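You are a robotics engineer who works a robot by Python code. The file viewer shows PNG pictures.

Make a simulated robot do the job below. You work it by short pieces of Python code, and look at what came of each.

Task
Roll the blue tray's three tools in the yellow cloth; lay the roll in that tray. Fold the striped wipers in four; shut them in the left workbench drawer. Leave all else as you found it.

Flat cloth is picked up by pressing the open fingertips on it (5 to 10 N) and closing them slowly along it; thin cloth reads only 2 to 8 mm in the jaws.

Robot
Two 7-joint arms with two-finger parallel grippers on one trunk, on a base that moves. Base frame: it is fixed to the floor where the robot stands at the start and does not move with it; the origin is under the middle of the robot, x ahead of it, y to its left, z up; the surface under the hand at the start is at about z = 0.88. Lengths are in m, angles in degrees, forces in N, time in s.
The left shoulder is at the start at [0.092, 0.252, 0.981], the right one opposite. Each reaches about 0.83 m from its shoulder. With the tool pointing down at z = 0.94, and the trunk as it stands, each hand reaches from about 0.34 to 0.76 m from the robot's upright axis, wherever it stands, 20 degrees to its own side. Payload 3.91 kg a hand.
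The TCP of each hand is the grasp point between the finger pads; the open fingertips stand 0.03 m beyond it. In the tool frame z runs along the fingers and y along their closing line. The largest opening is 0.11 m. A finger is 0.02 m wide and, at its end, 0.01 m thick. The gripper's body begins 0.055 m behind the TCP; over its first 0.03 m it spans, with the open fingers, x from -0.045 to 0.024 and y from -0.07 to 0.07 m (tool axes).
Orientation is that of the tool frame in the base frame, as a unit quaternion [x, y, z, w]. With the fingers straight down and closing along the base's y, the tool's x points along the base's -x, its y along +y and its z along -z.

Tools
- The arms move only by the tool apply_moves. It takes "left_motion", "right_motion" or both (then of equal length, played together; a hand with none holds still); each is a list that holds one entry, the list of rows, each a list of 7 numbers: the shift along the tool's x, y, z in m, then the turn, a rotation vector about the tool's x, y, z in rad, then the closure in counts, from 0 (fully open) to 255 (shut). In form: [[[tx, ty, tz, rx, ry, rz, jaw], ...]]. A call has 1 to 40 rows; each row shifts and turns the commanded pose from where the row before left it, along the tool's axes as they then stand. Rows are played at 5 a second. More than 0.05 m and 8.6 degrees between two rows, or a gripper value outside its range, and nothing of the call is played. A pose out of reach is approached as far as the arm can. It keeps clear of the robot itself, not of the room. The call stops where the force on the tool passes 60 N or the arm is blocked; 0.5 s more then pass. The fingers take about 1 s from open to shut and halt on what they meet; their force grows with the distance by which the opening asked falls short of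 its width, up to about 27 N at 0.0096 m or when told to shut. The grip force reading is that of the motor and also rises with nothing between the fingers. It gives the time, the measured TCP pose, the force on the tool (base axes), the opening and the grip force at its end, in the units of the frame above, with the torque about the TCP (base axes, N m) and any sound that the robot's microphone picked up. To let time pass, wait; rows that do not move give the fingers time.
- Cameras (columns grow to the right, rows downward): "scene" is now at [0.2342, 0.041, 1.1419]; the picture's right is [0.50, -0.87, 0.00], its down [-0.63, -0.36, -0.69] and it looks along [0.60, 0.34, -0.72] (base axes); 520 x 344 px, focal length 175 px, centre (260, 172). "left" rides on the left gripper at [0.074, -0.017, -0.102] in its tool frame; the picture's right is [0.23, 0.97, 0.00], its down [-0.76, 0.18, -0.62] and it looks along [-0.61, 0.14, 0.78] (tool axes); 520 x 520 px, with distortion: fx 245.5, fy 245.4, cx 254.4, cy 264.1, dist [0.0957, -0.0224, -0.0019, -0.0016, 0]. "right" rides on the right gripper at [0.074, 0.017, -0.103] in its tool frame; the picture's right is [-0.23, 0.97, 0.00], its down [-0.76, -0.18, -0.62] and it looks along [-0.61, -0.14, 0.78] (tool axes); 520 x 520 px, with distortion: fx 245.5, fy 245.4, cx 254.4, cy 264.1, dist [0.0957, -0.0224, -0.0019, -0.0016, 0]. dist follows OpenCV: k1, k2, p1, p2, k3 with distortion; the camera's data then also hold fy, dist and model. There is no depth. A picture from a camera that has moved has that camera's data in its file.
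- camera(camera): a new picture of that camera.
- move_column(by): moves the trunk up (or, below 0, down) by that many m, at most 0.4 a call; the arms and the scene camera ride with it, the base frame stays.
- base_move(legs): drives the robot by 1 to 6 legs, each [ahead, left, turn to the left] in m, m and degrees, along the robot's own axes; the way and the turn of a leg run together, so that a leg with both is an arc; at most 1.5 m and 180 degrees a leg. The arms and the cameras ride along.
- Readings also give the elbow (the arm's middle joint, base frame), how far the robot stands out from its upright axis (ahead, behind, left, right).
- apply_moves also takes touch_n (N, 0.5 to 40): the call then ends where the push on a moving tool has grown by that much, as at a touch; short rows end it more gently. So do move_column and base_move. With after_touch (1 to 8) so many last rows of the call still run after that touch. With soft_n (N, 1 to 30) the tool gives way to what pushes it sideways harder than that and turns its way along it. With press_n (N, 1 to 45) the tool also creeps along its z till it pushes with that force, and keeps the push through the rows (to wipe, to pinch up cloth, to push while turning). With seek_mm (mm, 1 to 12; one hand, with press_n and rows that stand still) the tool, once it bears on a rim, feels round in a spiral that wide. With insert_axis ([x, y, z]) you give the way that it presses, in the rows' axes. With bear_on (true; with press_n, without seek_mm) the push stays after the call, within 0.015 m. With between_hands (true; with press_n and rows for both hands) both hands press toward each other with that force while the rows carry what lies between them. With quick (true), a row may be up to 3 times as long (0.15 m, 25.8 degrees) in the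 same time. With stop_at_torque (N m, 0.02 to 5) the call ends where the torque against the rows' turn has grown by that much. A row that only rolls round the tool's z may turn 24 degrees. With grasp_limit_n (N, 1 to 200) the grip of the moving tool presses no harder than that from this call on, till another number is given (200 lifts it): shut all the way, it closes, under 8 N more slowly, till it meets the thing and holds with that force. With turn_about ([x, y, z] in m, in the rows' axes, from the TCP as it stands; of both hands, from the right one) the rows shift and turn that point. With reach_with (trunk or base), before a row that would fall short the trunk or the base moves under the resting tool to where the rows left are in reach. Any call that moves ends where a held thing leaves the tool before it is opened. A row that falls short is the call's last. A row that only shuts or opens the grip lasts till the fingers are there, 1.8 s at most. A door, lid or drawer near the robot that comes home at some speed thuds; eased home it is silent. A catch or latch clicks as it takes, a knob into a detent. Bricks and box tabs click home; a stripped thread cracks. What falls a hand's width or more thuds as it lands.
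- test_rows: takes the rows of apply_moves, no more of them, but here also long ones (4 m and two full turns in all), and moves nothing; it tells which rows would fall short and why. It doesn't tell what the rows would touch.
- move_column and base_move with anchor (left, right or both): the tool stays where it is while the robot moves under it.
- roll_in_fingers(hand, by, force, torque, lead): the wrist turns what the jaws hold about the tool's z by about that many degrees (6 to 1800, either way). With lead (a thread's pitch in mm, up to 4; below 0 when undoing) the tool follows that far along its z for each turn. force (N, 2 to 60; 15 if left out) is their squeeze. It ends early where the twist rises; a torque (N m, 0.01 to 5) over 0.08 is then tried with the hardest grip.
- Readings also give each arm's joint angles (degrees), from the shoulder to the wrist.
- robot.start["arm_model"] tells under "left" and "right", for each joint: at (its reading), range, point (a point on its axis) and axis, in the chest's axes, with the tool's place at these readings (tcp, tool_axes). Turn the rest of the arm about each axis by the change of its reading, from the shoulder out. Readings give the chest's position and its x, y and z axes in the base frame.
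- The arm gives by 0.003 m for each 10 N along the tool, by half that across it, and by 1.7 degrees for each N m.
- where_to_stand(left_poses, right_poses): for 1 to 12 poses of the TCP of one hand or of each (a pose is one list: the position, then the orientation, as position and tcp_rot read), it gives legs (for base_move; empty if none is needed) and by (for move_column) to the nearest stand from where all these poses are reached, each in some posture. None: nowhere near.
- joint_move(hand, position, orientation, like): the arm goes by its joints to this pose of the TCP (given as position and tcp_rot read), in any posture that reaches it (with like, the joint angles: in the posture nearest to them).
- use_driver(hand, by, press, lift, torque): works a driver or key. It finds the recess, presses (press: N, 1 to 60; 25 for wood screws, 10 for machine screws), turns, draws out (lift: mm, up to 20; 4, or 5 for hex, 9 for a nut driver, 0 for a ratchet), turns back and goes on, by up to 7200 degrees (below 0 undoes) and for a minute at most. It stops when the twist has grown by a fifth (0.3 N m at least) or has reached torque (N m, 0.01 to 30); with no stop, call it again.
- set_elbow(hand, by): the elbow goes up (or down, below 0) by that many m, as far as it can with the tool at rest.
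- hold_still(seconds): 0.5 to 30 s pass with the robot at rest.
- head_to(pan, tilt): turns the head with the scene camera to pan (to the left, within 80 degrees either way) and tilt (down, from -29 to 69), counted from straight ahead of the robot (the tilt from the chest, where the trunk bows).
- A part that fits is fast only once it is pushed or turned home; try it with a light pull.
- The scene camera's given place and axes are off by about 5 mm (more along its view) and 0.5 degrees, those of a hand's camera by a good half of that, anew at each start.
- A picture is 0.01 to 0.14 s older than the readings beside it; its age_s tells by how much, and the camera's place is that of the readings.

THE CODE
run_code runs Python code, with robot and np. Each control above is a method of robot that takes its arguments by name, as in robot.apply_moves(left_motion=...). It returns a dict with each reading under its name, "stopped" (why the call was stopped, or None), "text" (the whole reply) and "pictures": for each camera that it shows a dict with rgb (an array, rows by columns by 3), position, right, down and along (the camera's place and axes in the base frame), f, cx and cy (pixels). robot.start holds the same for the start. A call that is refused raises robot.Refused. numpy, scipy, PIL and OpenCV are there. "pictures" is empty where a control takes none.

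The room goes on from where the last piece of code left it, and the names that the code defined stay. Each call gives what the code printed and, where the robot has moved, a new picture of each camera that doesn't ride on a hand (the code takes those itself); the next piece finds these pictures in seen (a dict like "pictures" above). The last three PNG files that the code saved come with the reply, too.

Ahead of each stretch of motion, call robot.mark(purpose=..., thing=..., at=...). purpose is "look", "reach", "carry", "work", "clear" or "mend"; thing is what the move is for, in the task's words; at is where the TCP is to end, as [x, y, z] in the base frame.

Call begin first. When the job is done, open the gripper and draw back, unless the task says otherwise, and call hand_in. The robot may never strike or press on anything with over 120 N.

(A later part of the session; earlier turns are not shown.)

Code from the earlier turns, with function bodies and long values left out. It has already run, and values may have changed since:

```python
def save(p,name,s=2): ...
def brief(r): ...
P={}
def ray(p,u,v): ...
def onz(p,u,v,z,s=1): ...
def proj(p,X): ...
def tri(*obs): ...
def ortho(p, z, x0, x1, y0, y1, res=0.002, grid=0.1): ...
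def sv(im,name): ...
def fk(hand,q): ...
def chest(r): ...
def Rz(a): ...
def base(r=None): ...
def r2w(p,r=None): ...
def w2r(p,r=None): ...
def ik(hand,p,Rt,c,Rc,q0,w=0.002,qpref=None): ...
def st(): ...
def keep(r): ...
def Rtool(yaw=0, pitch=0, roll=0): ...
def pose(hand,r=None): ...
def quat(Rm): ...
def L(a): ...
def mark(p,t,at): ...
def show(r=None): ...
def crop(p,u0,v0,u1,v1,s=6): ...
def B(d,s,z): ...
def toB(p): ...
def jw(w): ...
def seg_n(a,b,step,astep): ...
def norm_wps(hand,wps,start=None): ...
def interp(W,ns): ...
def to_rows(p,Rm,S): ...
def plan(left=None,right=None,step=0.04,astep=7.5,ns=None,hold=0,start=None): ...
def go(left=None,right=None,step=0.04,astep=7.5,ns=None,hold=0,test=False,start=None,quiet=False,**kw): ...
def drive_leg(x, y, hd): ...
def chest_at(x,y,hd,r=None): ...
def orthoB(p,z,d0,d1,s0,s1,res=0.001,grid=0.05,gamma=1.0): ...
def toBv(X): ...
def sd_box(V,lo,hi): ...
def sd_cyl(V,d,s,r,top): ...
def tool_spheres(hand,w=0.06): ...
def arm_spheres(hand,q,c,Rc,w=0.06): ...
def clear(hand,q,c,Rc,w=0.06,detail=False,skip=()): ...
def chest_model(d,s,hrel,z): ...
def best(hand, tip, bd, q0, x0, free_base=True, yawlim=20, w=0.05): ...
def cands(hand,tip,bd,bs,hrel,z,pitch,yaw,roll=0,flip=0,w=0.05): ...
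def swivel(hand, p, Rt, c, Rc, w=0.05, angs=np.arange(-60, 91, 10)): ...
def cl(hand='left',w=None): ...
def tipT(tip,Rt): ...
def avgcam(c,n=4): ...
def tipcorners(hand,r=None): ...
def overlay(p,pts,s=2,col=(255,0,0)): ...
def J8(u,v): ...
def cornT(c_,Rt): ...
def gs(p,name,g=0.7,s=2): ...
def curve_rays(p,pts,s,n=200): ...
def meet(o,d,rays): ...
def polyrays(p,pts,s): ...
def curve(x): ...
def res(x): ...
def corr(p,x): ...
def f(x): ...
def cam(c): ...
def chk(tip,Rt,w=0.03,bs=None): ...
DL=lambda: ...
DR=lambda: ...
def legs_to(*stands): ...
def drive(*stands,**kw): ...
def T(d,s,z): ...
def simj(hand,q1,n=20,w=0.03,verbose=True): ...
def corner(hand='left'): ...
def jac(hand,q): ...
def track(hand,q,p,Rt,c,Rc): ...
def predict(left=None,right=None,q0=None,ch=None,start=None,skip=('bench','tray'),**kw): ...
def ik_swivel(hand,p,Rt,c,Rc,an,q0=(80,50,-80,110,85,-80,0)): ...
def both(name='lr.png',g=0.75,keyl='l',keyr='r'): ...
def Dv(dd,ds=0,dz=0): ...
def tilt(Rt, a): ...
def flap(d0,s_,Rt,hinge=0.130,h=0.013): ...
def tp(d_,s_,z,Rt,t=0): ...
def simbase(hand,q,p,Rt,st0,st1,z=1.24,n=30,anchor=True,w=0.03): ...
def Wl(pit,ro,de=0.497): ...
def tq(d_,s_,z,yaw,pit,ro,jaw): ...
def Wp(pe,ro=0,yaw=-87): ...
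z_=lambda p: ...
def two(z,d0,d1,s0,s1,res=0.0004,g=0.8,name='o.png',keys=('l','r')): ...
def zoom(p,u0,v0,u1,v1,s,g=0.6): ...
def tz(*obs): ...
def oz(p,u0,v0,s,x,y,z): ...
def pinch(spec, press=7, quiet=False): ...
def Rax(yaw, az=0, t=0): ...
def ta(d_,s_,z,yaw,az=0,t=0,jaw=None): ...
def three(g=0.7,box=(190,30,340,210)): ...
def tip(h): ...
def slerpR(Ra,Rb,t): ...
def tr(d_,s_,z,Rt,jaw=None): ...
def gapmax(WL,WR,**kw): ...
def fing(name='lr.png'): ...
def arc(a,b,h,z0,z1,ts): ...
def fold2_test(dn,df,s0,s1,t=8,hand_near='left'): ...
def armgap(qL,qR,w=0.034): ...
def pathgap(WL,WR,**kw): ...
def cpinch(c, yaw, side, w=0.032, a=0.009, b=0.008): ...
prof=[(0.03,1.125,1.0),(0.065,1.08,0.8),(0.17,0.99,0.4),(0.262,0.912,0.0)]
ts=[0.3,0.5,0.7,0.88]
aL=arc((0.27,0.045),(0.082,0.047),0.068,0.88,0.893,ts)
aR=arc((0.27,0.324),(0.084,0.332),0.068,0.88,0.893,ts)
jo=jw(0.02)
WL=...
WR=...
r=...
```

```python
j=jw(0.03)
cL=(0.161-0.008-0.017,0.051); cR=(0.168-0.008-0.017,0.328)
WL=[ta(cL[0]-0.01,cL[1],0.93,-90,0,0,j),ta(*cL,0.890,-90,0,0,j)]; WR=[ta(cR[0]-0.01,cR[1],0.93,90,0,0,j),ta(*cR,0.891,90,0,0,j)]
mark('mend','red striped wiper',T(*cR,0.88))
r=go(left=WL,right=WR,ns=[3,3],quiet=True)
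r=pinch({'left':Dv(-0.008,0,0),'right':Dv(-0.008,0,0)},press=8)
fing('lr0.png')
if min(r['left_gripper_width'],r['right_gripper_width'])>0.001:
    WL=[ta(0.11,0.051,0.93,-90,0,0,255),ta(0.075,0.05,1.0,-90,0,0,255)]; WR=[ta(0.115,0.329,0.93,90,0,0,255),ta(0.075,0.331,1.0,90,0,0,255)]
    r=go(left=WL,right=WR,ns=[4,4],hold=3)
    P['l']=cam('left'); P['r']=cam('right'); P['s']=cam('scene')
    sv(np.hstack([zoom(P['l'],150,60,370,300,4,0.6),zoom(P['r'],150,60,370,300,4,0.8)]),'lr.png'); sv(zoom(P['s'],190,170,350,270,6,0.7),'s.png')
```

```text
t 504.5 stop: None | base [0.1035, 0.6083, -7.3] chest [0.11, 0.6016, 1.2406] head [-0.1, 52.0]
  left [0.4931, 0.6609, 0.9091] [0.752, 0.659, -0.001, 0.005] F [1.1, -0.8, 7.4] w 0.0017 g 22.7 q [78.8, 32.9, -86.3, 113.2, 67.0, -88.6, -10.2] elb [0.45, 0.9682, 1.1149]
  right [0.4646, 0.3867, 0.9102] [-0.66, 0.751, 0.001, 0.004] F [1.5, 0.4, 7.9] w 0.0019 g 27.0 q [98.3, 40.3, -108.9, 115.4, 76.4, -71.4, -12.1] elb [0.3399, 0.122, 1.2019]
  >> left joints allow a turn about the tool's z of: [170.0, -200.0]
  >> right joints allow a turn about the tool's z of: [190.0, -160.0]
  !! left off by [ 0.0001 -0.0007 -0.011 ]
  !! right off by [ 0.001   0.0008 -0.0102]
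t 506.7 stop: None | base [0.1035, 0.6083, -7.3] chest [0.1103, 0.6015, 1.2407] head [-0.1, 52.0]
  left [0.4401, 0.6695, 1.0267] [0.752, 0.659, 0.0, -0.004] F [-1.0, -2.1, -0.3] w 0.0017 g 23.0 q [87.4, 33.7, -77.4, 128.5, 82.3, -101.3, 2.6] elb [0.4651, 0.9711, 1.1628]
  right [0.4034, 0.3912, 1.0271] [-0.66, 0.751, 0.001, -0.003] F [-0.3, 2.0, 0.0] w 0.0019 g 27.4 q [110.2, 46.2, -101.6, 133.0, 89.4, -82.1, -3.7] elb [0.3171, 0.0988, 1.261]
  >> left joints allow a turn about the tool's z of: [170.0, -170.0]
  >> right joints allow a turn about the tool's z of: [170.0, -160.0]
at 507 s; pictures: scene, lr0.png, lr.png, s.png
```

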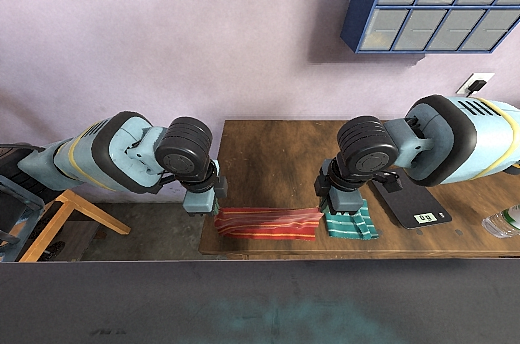

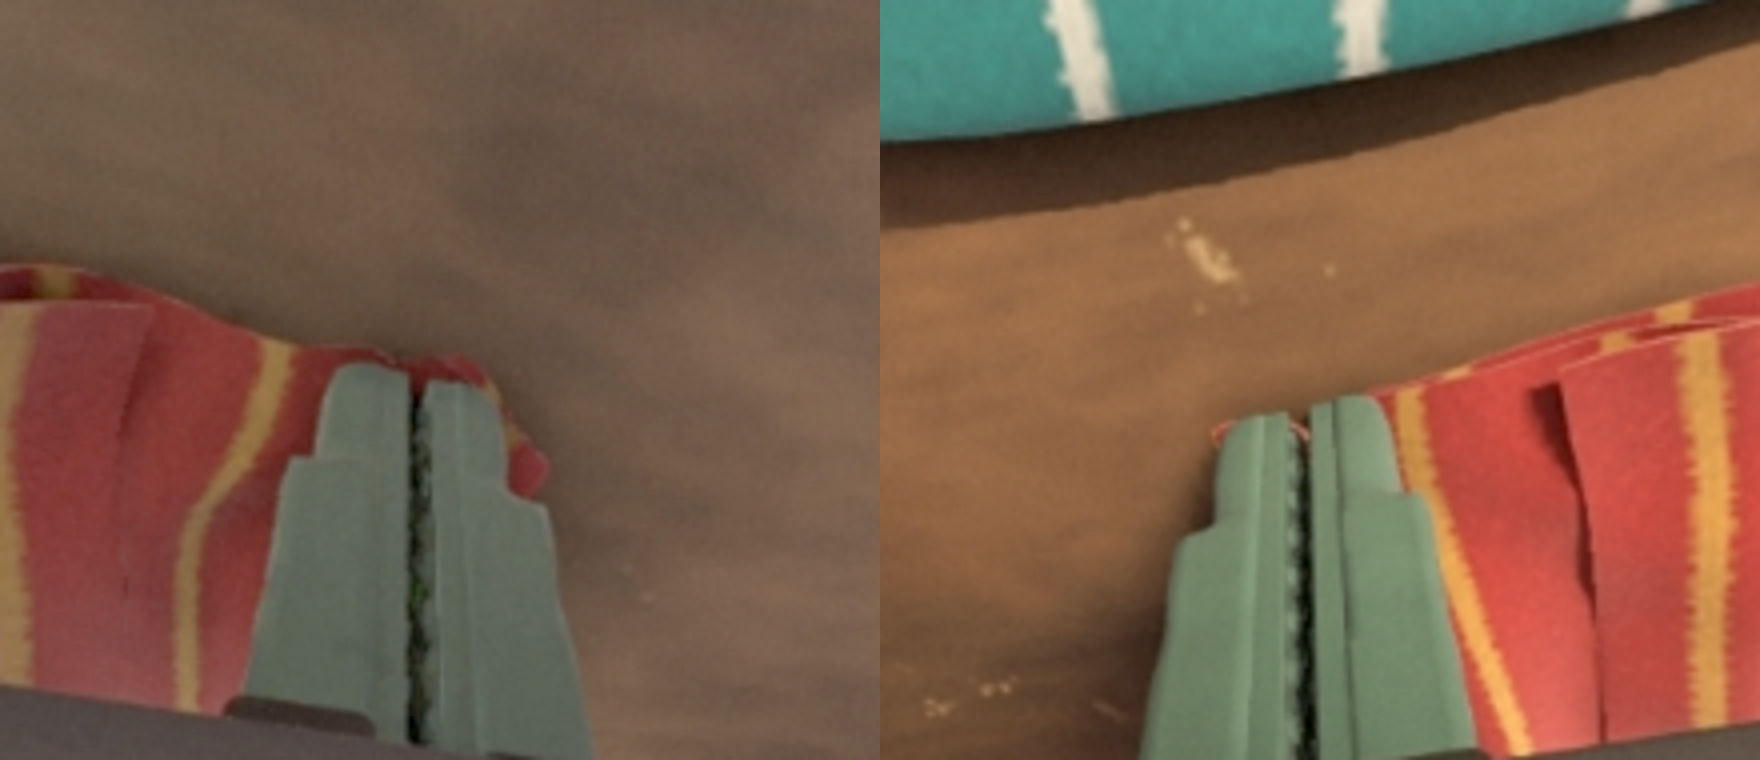

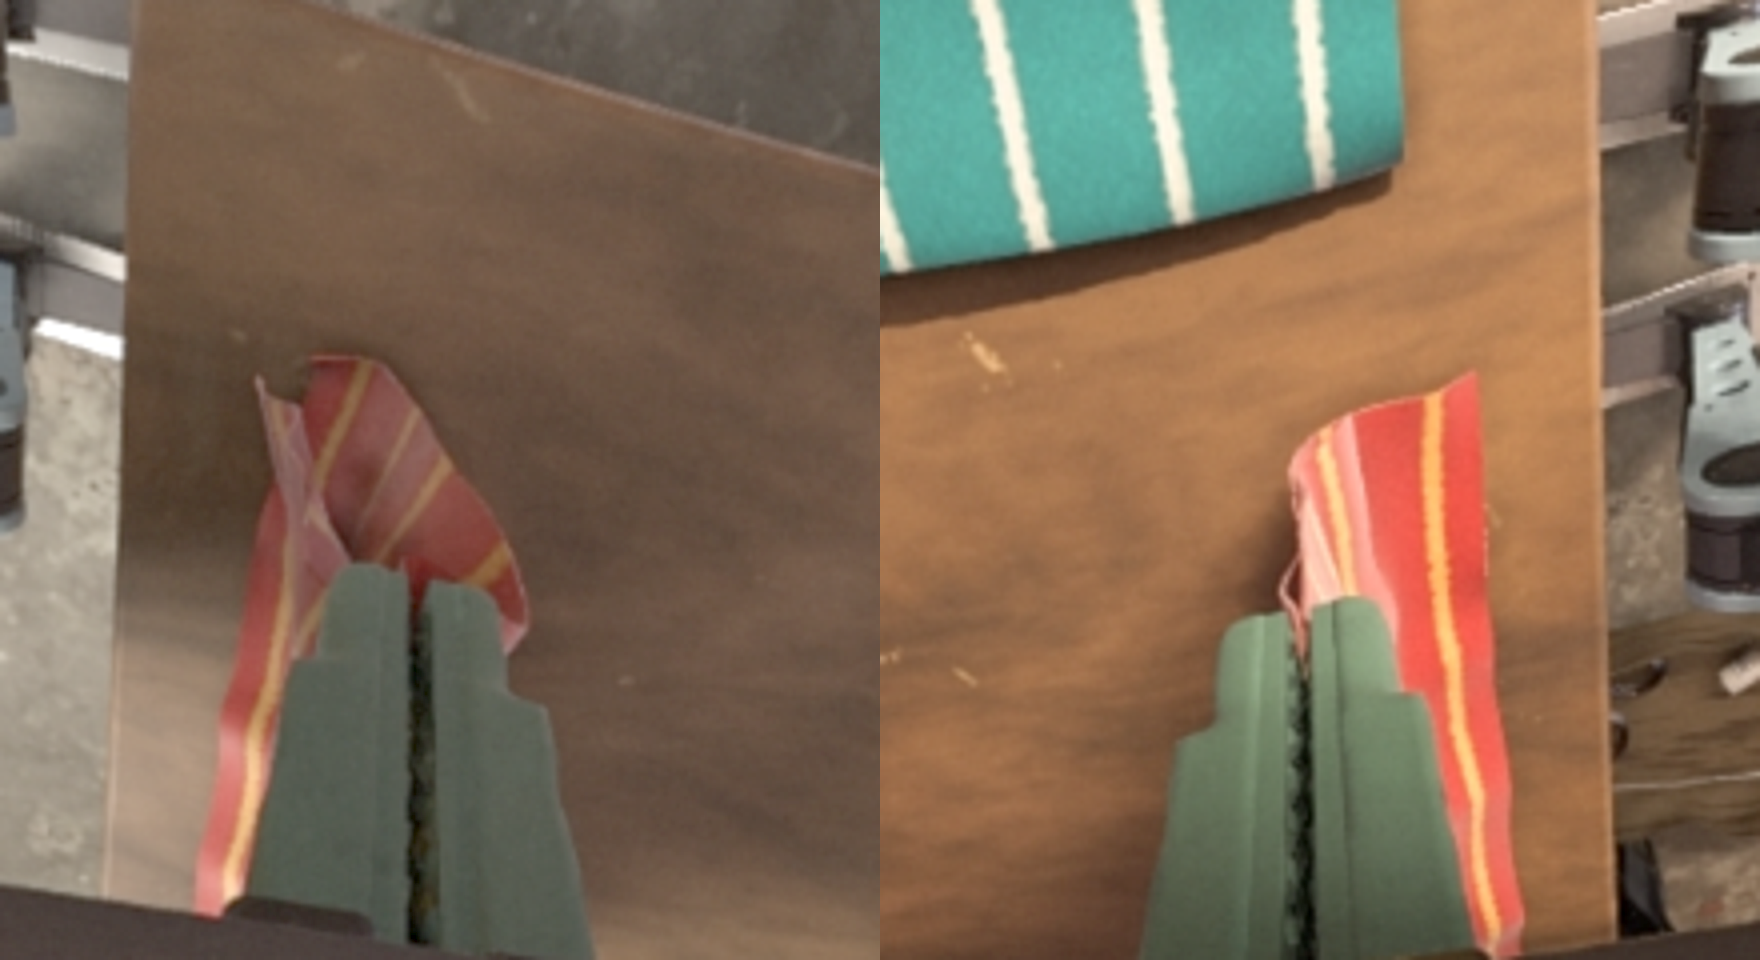

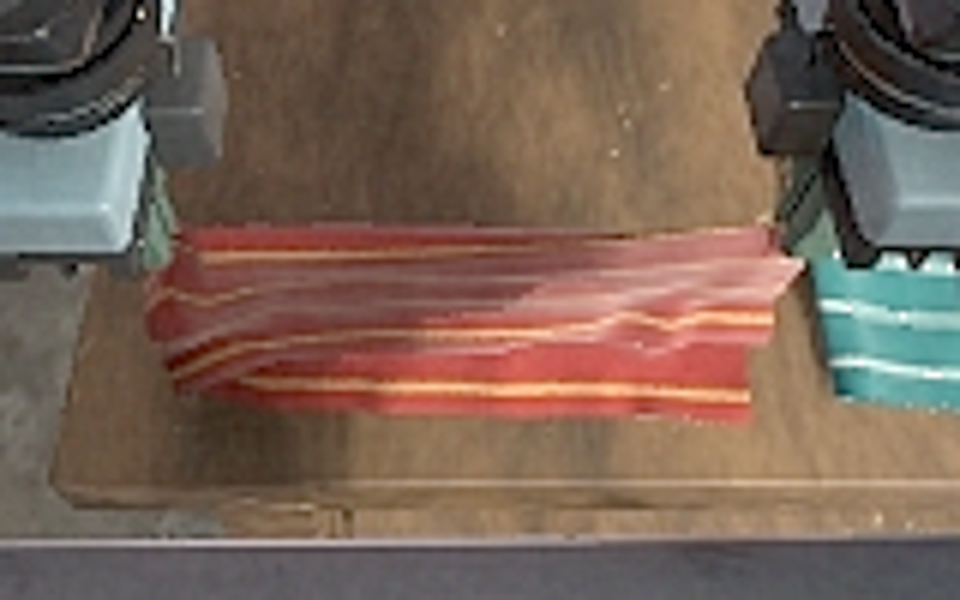

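```python
WL=[ta(0.075,0.053,1.05,-90,20,5,255)]; WR=[ta(0.075,0.329,1.05,90,160,5,255)]
r=go(left=WL,right=WR,ns=[2],hold=4)
P['l']=cam('left'); P['r']=cam('right'); P['s']=cam('scene')
sv(np.hstack([zoom(P['l'],150,60,370,300,4,0.6),zoom(P['r'],150,60,370,300,4,0.8)]),'lr.png'); sv(zoom(P['s'],190,170,350,270,6,0.7),'s.png')
```

```text
t 509.1 stop: None | base [0.1035, 0.6083, -7.3] chest [0.1103, 0.6015, 1.2407] head [-0.1, 52.0]
  left [0.4393, 0.669, 1.0799] [0.751, 0.659, -0.02, 0.037] F [-0.7, -0.9, -0.5] w 0.0017 g 22.7 q [91.2, 35.4, -70.6, 131.1, 88.5, -101.2, 3.5] elb [0.465, 0.981, 1.1861]
  right [0.4022, 0.3907, 1.0804] [-0.656, 0.753, 0.015, 0.039] F [-0.4, 0.9, 0.2] w 0.0019 g 27.4 q [114.6, 50.2, -95.2, 135.1, 96.3, -82.8, -5.2] elb [0.296, 0.0842, 1.28]
  >> left joints allow a turn about the tool's z of: [170.0, -170.0]
  >> right joints allow a turn about the tool's z of: [180.0, -160.0]
at 510 s; pictures: scene, lr.png, s.png
```

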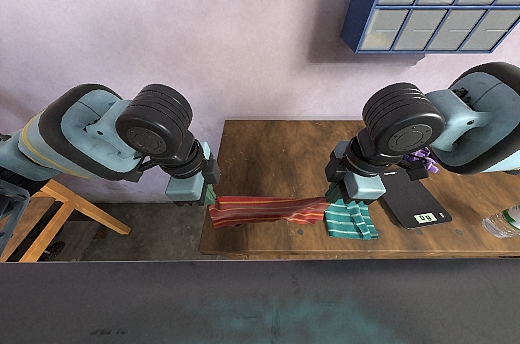

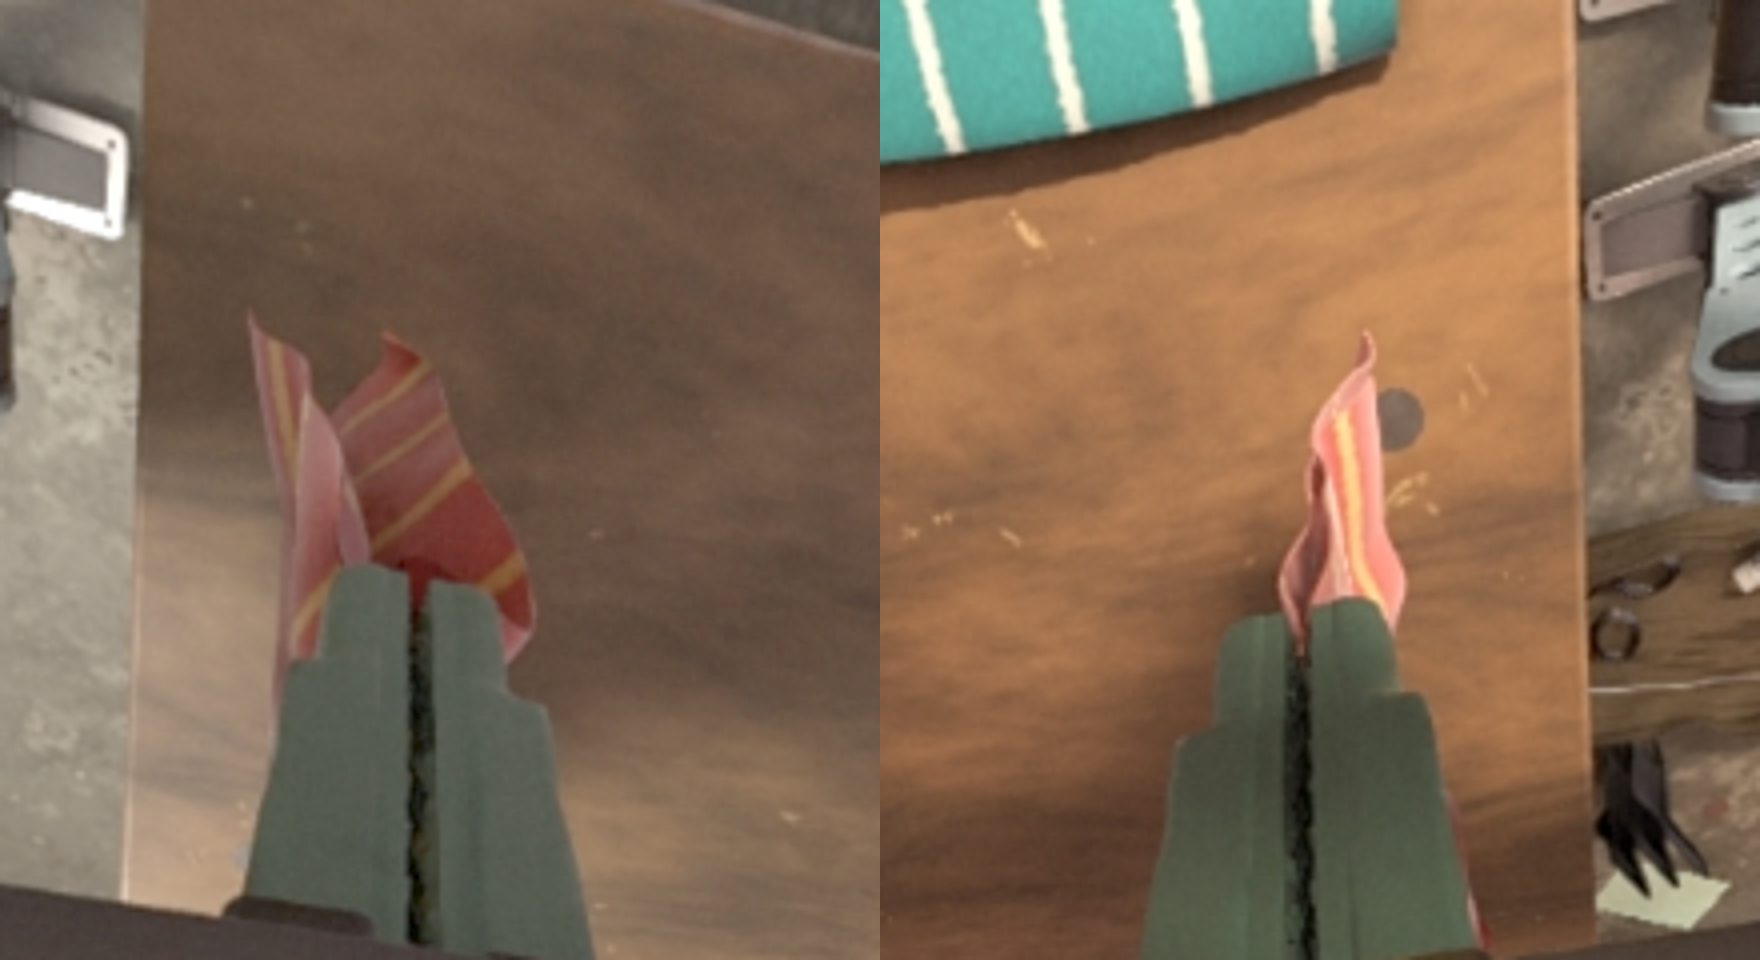

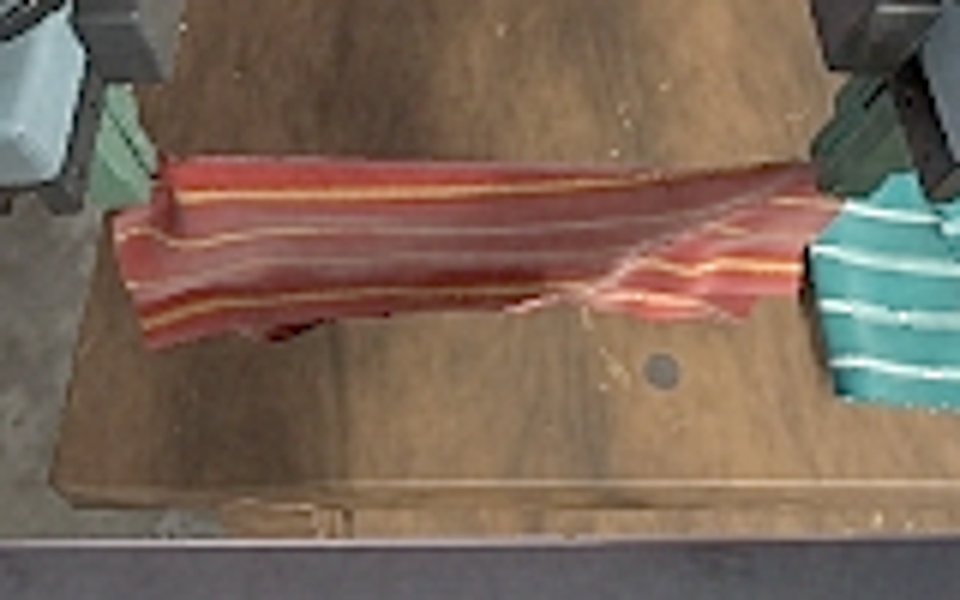

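```python
P['s']=avgcam('scene'); P['l']=avgcam('left'); P['r']=avgcam('right')
print('near L',tz((P['l'],150,60,4,252,315),(P['s'],190,170,6,148,350)))
print('far L',tz((P['l'],150,60,4,385,335),(P['s'],190,170,6,275,342)))
print('R low',tz((P['r'],150,60,4,1367-880,332),(P['s'],190,170,6,750,320)))
print('R near',tz((P['r'],150,60,4,1370-880,375),(P['s'],190,170,6,800,292)))
sv(zoom(P['s'],203,188,335,235,12,0.6),'s.png')
sv(np.hstack([zoom(P['l'],200,125,300,245,8,0.5),zoom(P['r'],230,130,330,250,8,1.1)]),'lr.png')
```

```text
near L (array([0.0413, 0.0429, 0.9607]), [0.0013, 0.0013])
far L (array([0.0791, 0.0787, 0.8542]), [0.0055, 0.0055])
R low (array([0.0673, 0.325 , 0.9084]), [0.0072, 0.0072])
R near (array([0.0645, 0.3335, 0.9554]), [0.004, 0.004])
at 510 s; pictures: s.png, lr.png
```

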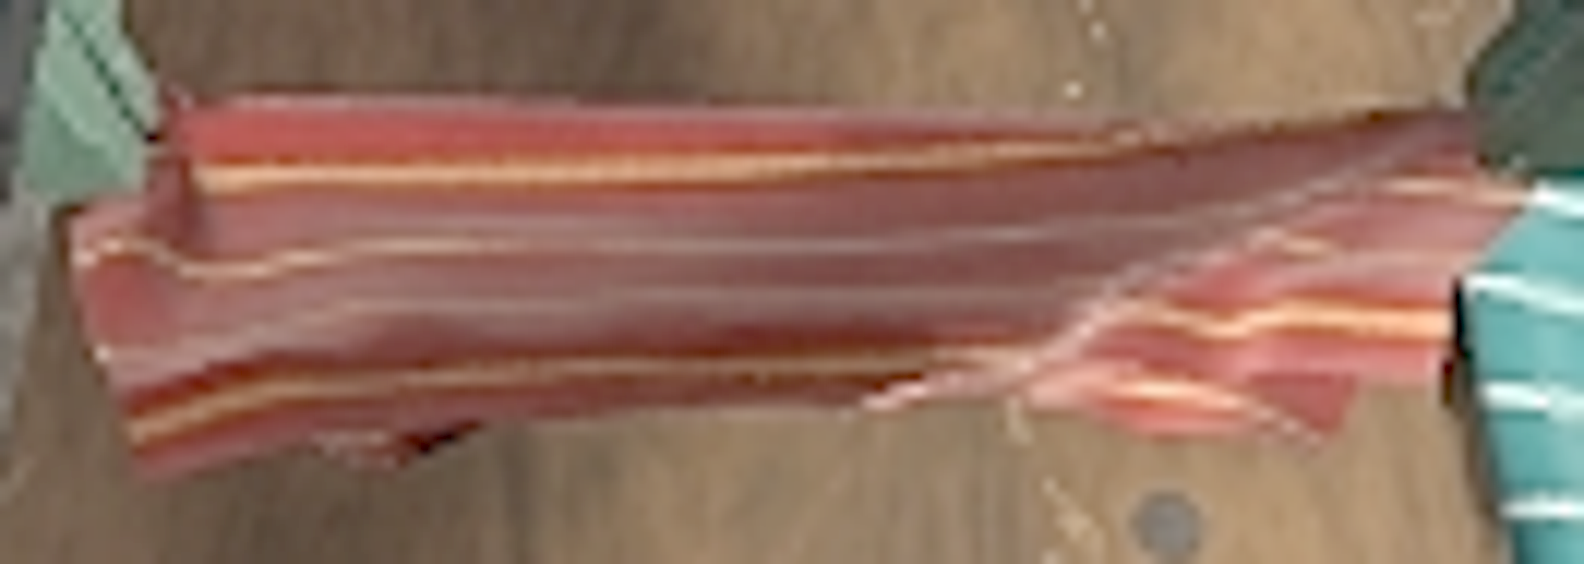

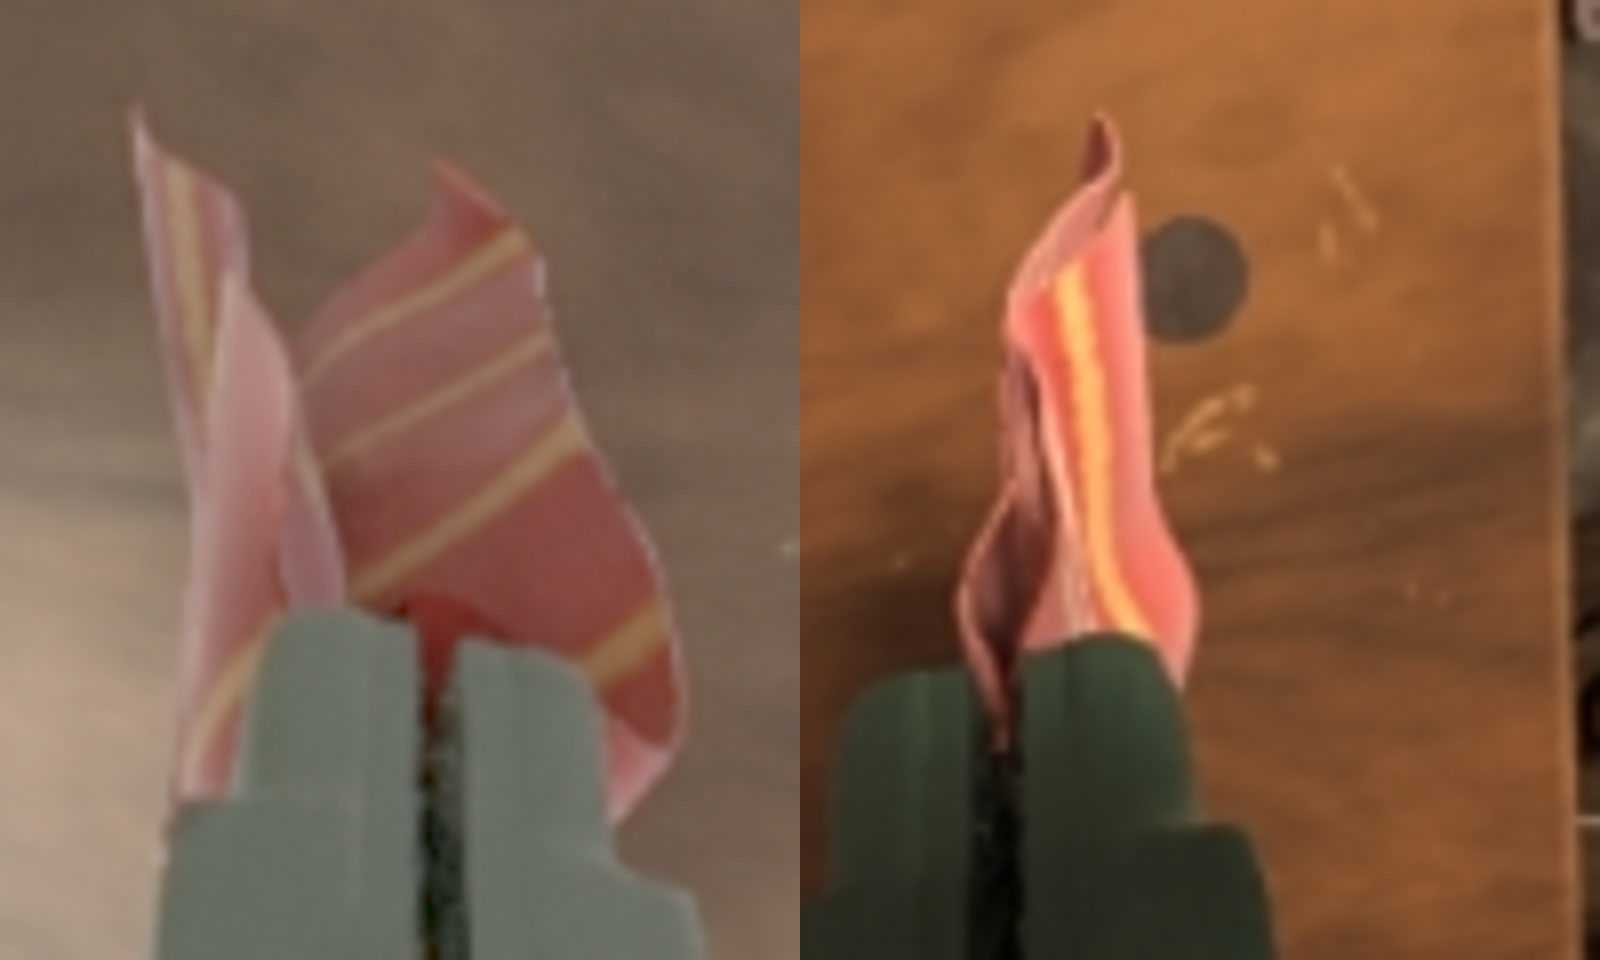

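```python
prof=[(0.068,1.035,4),(0.085,1.0,2),(0.11,0.96,0),(0.132,0.92,0)]
WL=[ta(d_,0.054,z,-90,20,k,255) for d_,z,k in prof]; WR=[ta(d_,0.329,z,90,160,k,255) for d_,z,k in prof]
mark('mend','red striped wiper',WR[-1][0])
r=go(left=WL,right=WR,ns=[2,3,3,3],hold=1)
P['l']=cam('left'); P['r']=cam('right'); P['s']=avgcam('scene')
sv(np.hstack([orthoB(P['l'],0.882,0.0,0.22,0.0,0.16,res=0.00025,grid=0.02,gamma=0.6),orthoB(P['r'],0.882,0.0,0.22,0.22,0.38,res=0.00025,grid=0.02,gamma=0.8)]),'o.png')
sv(orthoB(P['s'],0.885,-0.02,0.26,-0.02,0.42,res=0.0005,gamma=0.8),'s.png')
```

```text
t 513.2 stop: None | base [0.1035, 0.6083, -7.3] chest [0.1104, 0.6015, 1.2403] head [-0.1, 52.0]
  left [0.4952, 0.6581, 0.9506] [0.753, 0.658, -0.001, 0.001] F [-0.4, -0.2, -0.3] w 0.0017 g 22.8 q [82.0, 32.5, -82.7, 115.1, 71.9, -93.3, -9.4] elb [0.458, 0.9649, 1.131]
  right [0.4604, 0.3857, 0.9502] [-0.661, 0.75, 0.001, 0.003] F [-0.8, 0.3, 0.4] w 0.0019 g 27.3 q [102.1, 42.1, -106.3, 119.1, 80.6, -75.3, -11.9] elb [0.335, 0.115, 1.2209]
  >> left joints allow a turn about the tool's z of: [160.0, -190.0]
  >> right joints allow a turn about the tool's z of: [180.0, -160.0]
at 513 s; pictures: scene, o.png, s.png
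```

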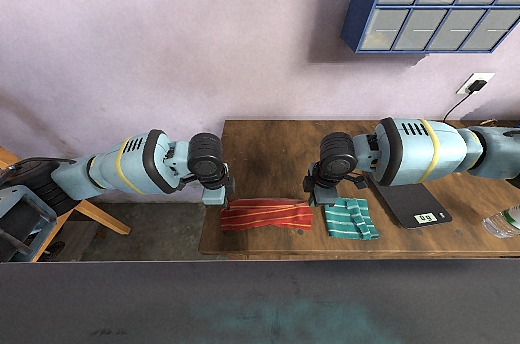

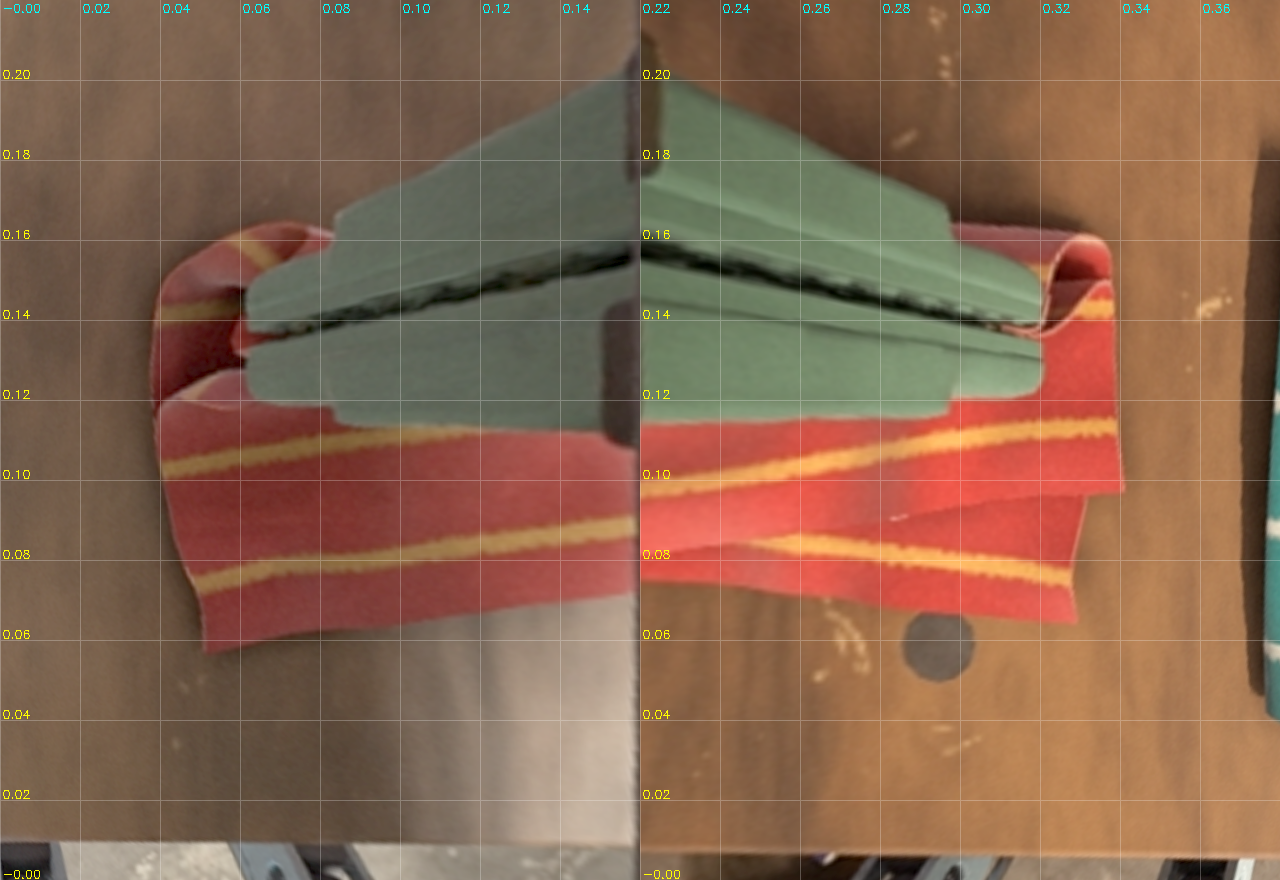

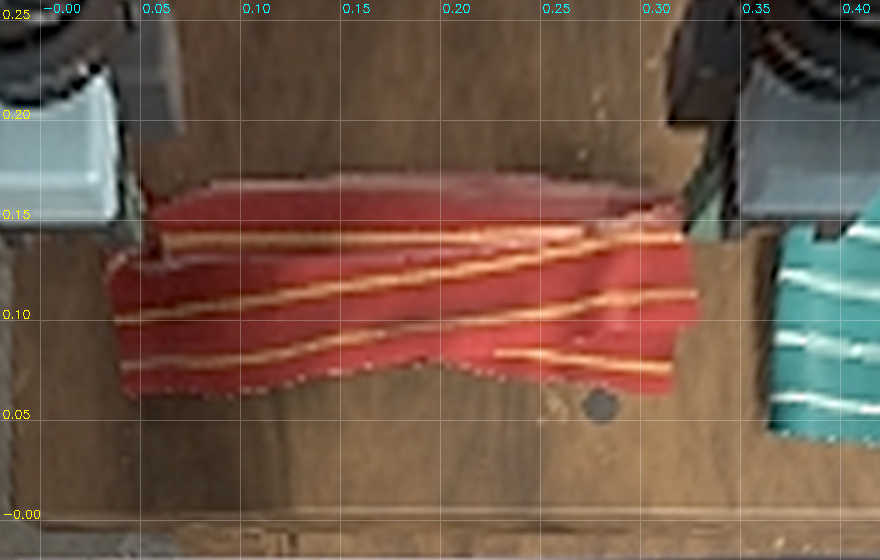

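```python
WL=[ta(0.132,0.055,0.955,-90,0,0,255),ta(0.130,0.056,0.985,-96,0,0,255)]; WR=[ta(0.108,0.328,0.96,88,0,0,255),ta(0.072,0.326,0.985,84,0,0,255)]
print(gapmax(WL,WR))
mark('mend','red striped wiper',WR[-1][0])
r=go(left=WL,right=WR,ns=[3,4],hold=3)
P['l']=cam('left'); P['r']=cam('right'); P['s']=avgcam('scene')
sv(np.hstack([orthoB(P['l'],0.882,0.0,0.22,0.0,0.16,res=0.00025,grid=0.02,gamma=0.6),orthoB(P['r'],0.882,0.0,0.22,0.22,0.38,res=0.00025,grid=0.02,gamma=0.8)]),'o.png')
sv(orthoB(P['s'],0.885,-0.02,0.26,-0.02,0.42,res=0.0005,gamma=0.8),'s.png')
```

```text
[0.274 0.274 0.275 0.276]
t 515.2 stop: None | base [0.1035, 0.6083, -7.3] chest [0.1106, 0.6016, 1.24] head [-0.1, 52.0]
  left [0.4938, 0.6571, 1.0145] [0.783, 0.622, 0.0, 0.0] F [-0.6, -0.5, -0.6] w 0.0017 g 22.4 q [87.8, 32.0, -78.1, 117.5, 79.8, -99.1, -12.3] elb [0.4691, 0.9619, 1.162]
  right [0.4011, 0.3971, 1.015] [-0.619, 0.785, 0.0, -0.001] F [-0.2, 0.3, -0.1] w 0.0019 g 26.9 q [108.8, 45.1, -102.4, 133.3, 87.1, -81.2, 4.0] elb [0.322, 0.103, 1.254]
  >> left joints allow a turn about the tool's z of: [160.0, -190.0]
  >> right joints allow a turn about the tool's z of: [170.0, -170.0]
at 515 s; pictures: scene, o.png, s.png
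```

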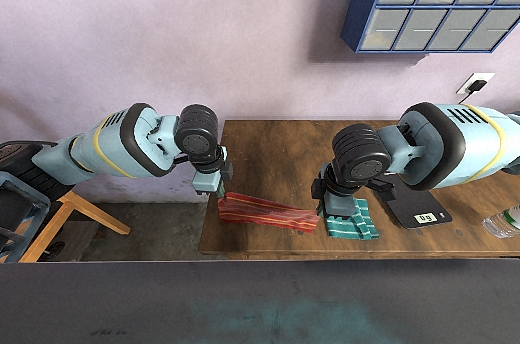

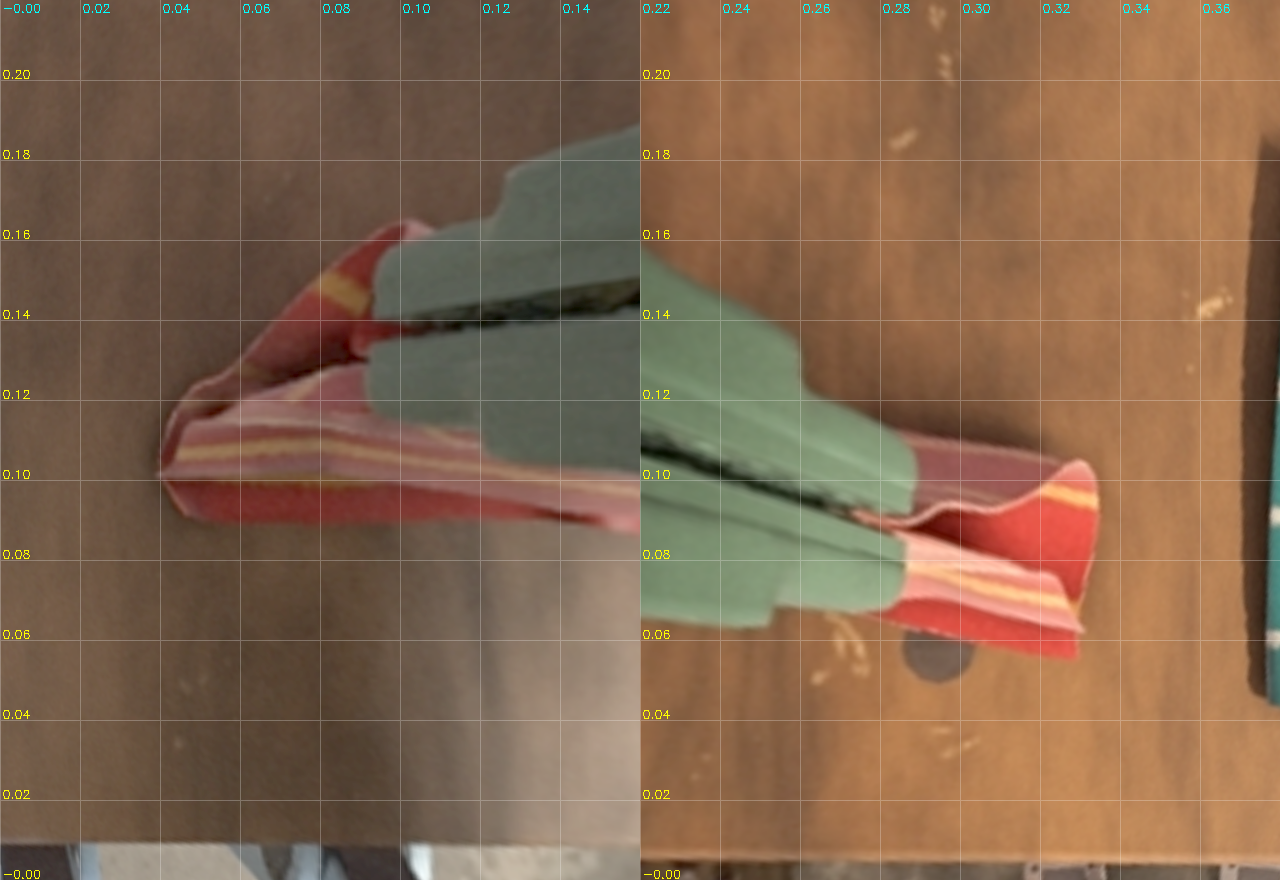

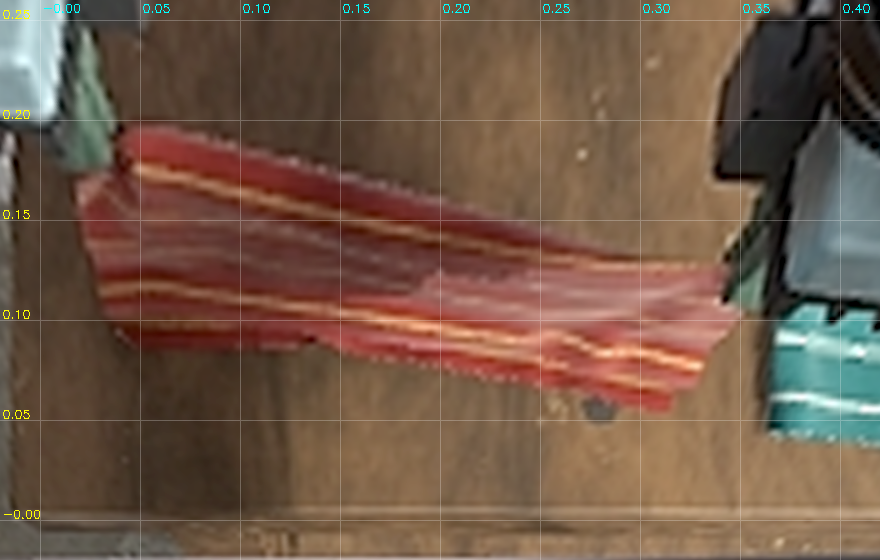

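```python
WL=[ta(d_,0.056,z,-96,0,0,255) for d_,z in [(0.122,0.972),(0.135,0.94),(0.16,0.91),(0.177,0.889)]]
WR=[ta(d_,0.327,z,84,0,0,255) for d_,z in [(0.068,0.973),(0.092,0.94),(0.122,0.91),(0.143,0.89)]]
jo=jw(0.032)
WL+=[ta(0.187,0.056,0.892,-96,0,0,jo),ta(0.17,0.06,0.945,-90,0,0,jo)]; WR+=[ta(0.153,0.327,0.893,84,0,0,jo),ta(0.155,0.31,0.945,92,0,0,jo)]
print(gapmax(WL,WR))
mark('mend','red striped wiper',WR[3][0])
r=go(left=WL,right=WR,ns=[2,3,3,3,4,3],hold=1)
P['l']=cam('left'); P['r']=cam('right'); P['s']=avgcam('scene')
sv(np.hstack([orthoB(P['l'],0.883,0.02,0.26,0.0,0.16,res=0.00025,grid=0.02,gamma=0.6),orthoB(P['r'],0.883,0.02,0.26,0.22,0.38,res=0.00025,grid=0.02,gamma=0.8)]),'o.png')
sv(orthoB(P['s'],0.885,-0.02,0.26,-0.02,0.42,res=0.0005,gamma=0.8),'s.png')
```

```text
[0.276 0.275 0.274 0.274 0.274 0.273 0.273 0.262 0.25 ]
t 519.5 stop: None | base [0.1035, 0.6083, -7.3] chest [0.11, 0.6015, 1.241] head [-0.1, 52.0]
  left [0.5335, 0.6475, 0.9756] [0.753, 0.658, 0.0, 0.0] F [-0.3, 0.4, -0.2] w 0.032 g 0.0 q [84.9, 29.6, -80.1, 107.3, 74.9, -95.2, -14.6] elb [0.4681, 0.9491, 1.1449]
  right [0.4862, 0.4009, 0.974] [-0.672, 0.741, -0.001, -0.001] F [-0.5, 0.0, 0.1] w 0.0318 g 0.2 q [104.5, 37.9, -104.5, 114.0, 85.3, -77.1, -15.4] elb [0.3511, 0.1329, 1.2349]
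  >> left joints allow a turn about the tool's z of: [160.0, -190.0]
  >> right joints allow a turn about the tool's z of: [190.0, -150.0]
at 519 s; pictures: scene, o.png, s.png
```

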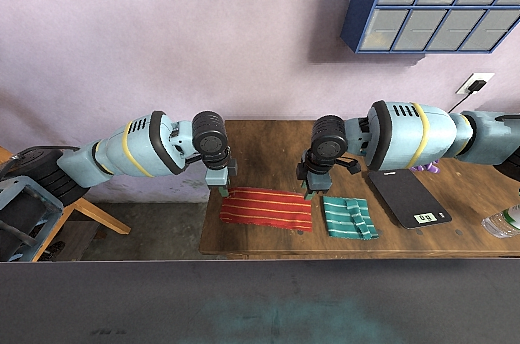

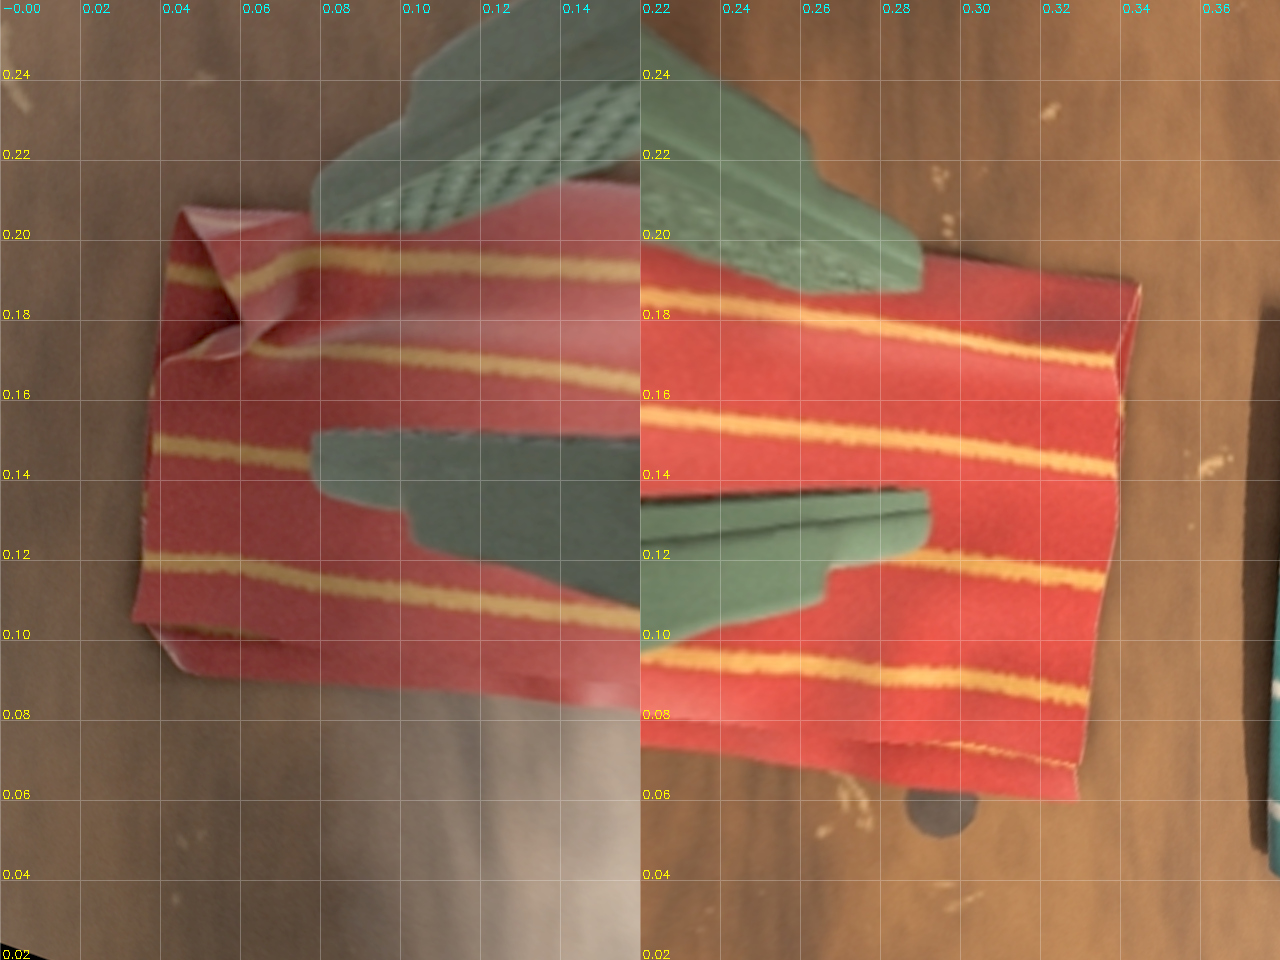

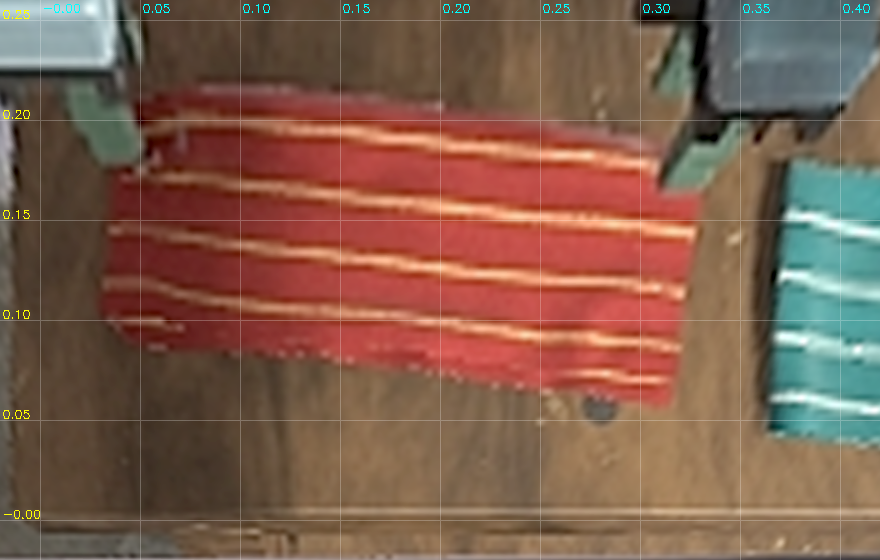

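```python
j=jw(0.036); t=5
def pin2(c_near,c_far,ang,side,w=0.036,b=-0.004,a_n=0.011,a_f=0.012):
    # corners of the short end; ang: heading of the line near->far; side +1: cloth lies to the right of that line
    u=np.array([np.cos(np.radians(ang)),-np.sin(np.radians(ang))]); e=side*np.array([-u[1],u[0]]); k=b+w/2+0.002
    return np.array(c_near)+a_n*u+k*e, np.array(c_far)-a_f*u+k*e, e
cN,cF,e=pin2((0.064,0.321),(0.189,0.342),-6,-1,a_n=0.012,a_f=0.014); print(cN,cF,e)
WL=[ta(0.11,0.12,0.95,-55,90,2,j),ta(0.082,0.24,0.94,-20,90,4,j),ta(*cN,0.918,-6,96,t,j)]
WR=[ta(0.175,0.32,0.95,125,270,2,j),ta(0.185,0.325,0.94,160,270,4,j),ta(*cF,0.918,174,276,t,j)]
o=predict(left=WL,right=WR); print(pathgap(WL,WR)); r=go(left=WL,right=WR,test=True)
if 'every row' in r['text']:
    mark('reach','red striped wiper',T(*cF,0.88))
    r=go(left=WL,right=WR,hold=1)
    P['l']=cam('left'); P['r']=cam('right')
    sv(np.hstack([orthoB(P['l'],0.883,0.03,0.17,0.24,0.38,res=0.0002,grid=0.02,gamma=0.7),orthoB(P['r'],0.883,0.09,0.23,0.24,0.38,res=0.0002,grid=0.02,gamma=0.8)]),'o.png')
```

```text
[0.0776 0.3063] [0.1767 0.3246] [ 0.1045 -0.9945]
  pred left q [  75.  -11.  -82.   89.   56. -103.   88.] elb [0.06  0.004 1.088] clear (0.368, {}) err 0.0 limit (10, 6) minj6 96
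  pred right q [ 102.   36. -106.  104.   89.  -77. -106.] elb [0.061 0.587 1.222] clear (0.207, {}) err 0.0 limit (31, 4) minj6 77
(0.022, 11)
12 rows: every row is in reach
t 522.5 stop: None | base [0.1035, 0.6083, -7.3] chest [0.1105, 0.6018, 1.2405] head [-0.1, 52.0]
  left [0.4065, 0.4156, 0.9473] [0.117, 0.992, 0.005, 0.045] F [-0.7, 0.2, -0.3] w 0.035 g 0.1 q [81.4, -11.0, -87.8, 88.9, 63.3, -97.1, 91.9] elb [0.4461, 0.7179, 1.1169]
  right [0.5073, 0.3847, 0.9483] [0.993, -0.114, -0.043, 0.005] F [-0.7, -0.2, -0.2] w 0.0348 g 0.0 q [101.7, 36.6, -104.9, 104.6, 89.0, -77.4, -106.4] elb [0.3559, 0.1391, 1.22]
  >> left joints allow a turn about the tool's z of: [270.0, -90.0]
  >> right joints allow a turn about the tool's z of: [280.0, -60.0]
at 522 s; pictures: scene, o.png
```

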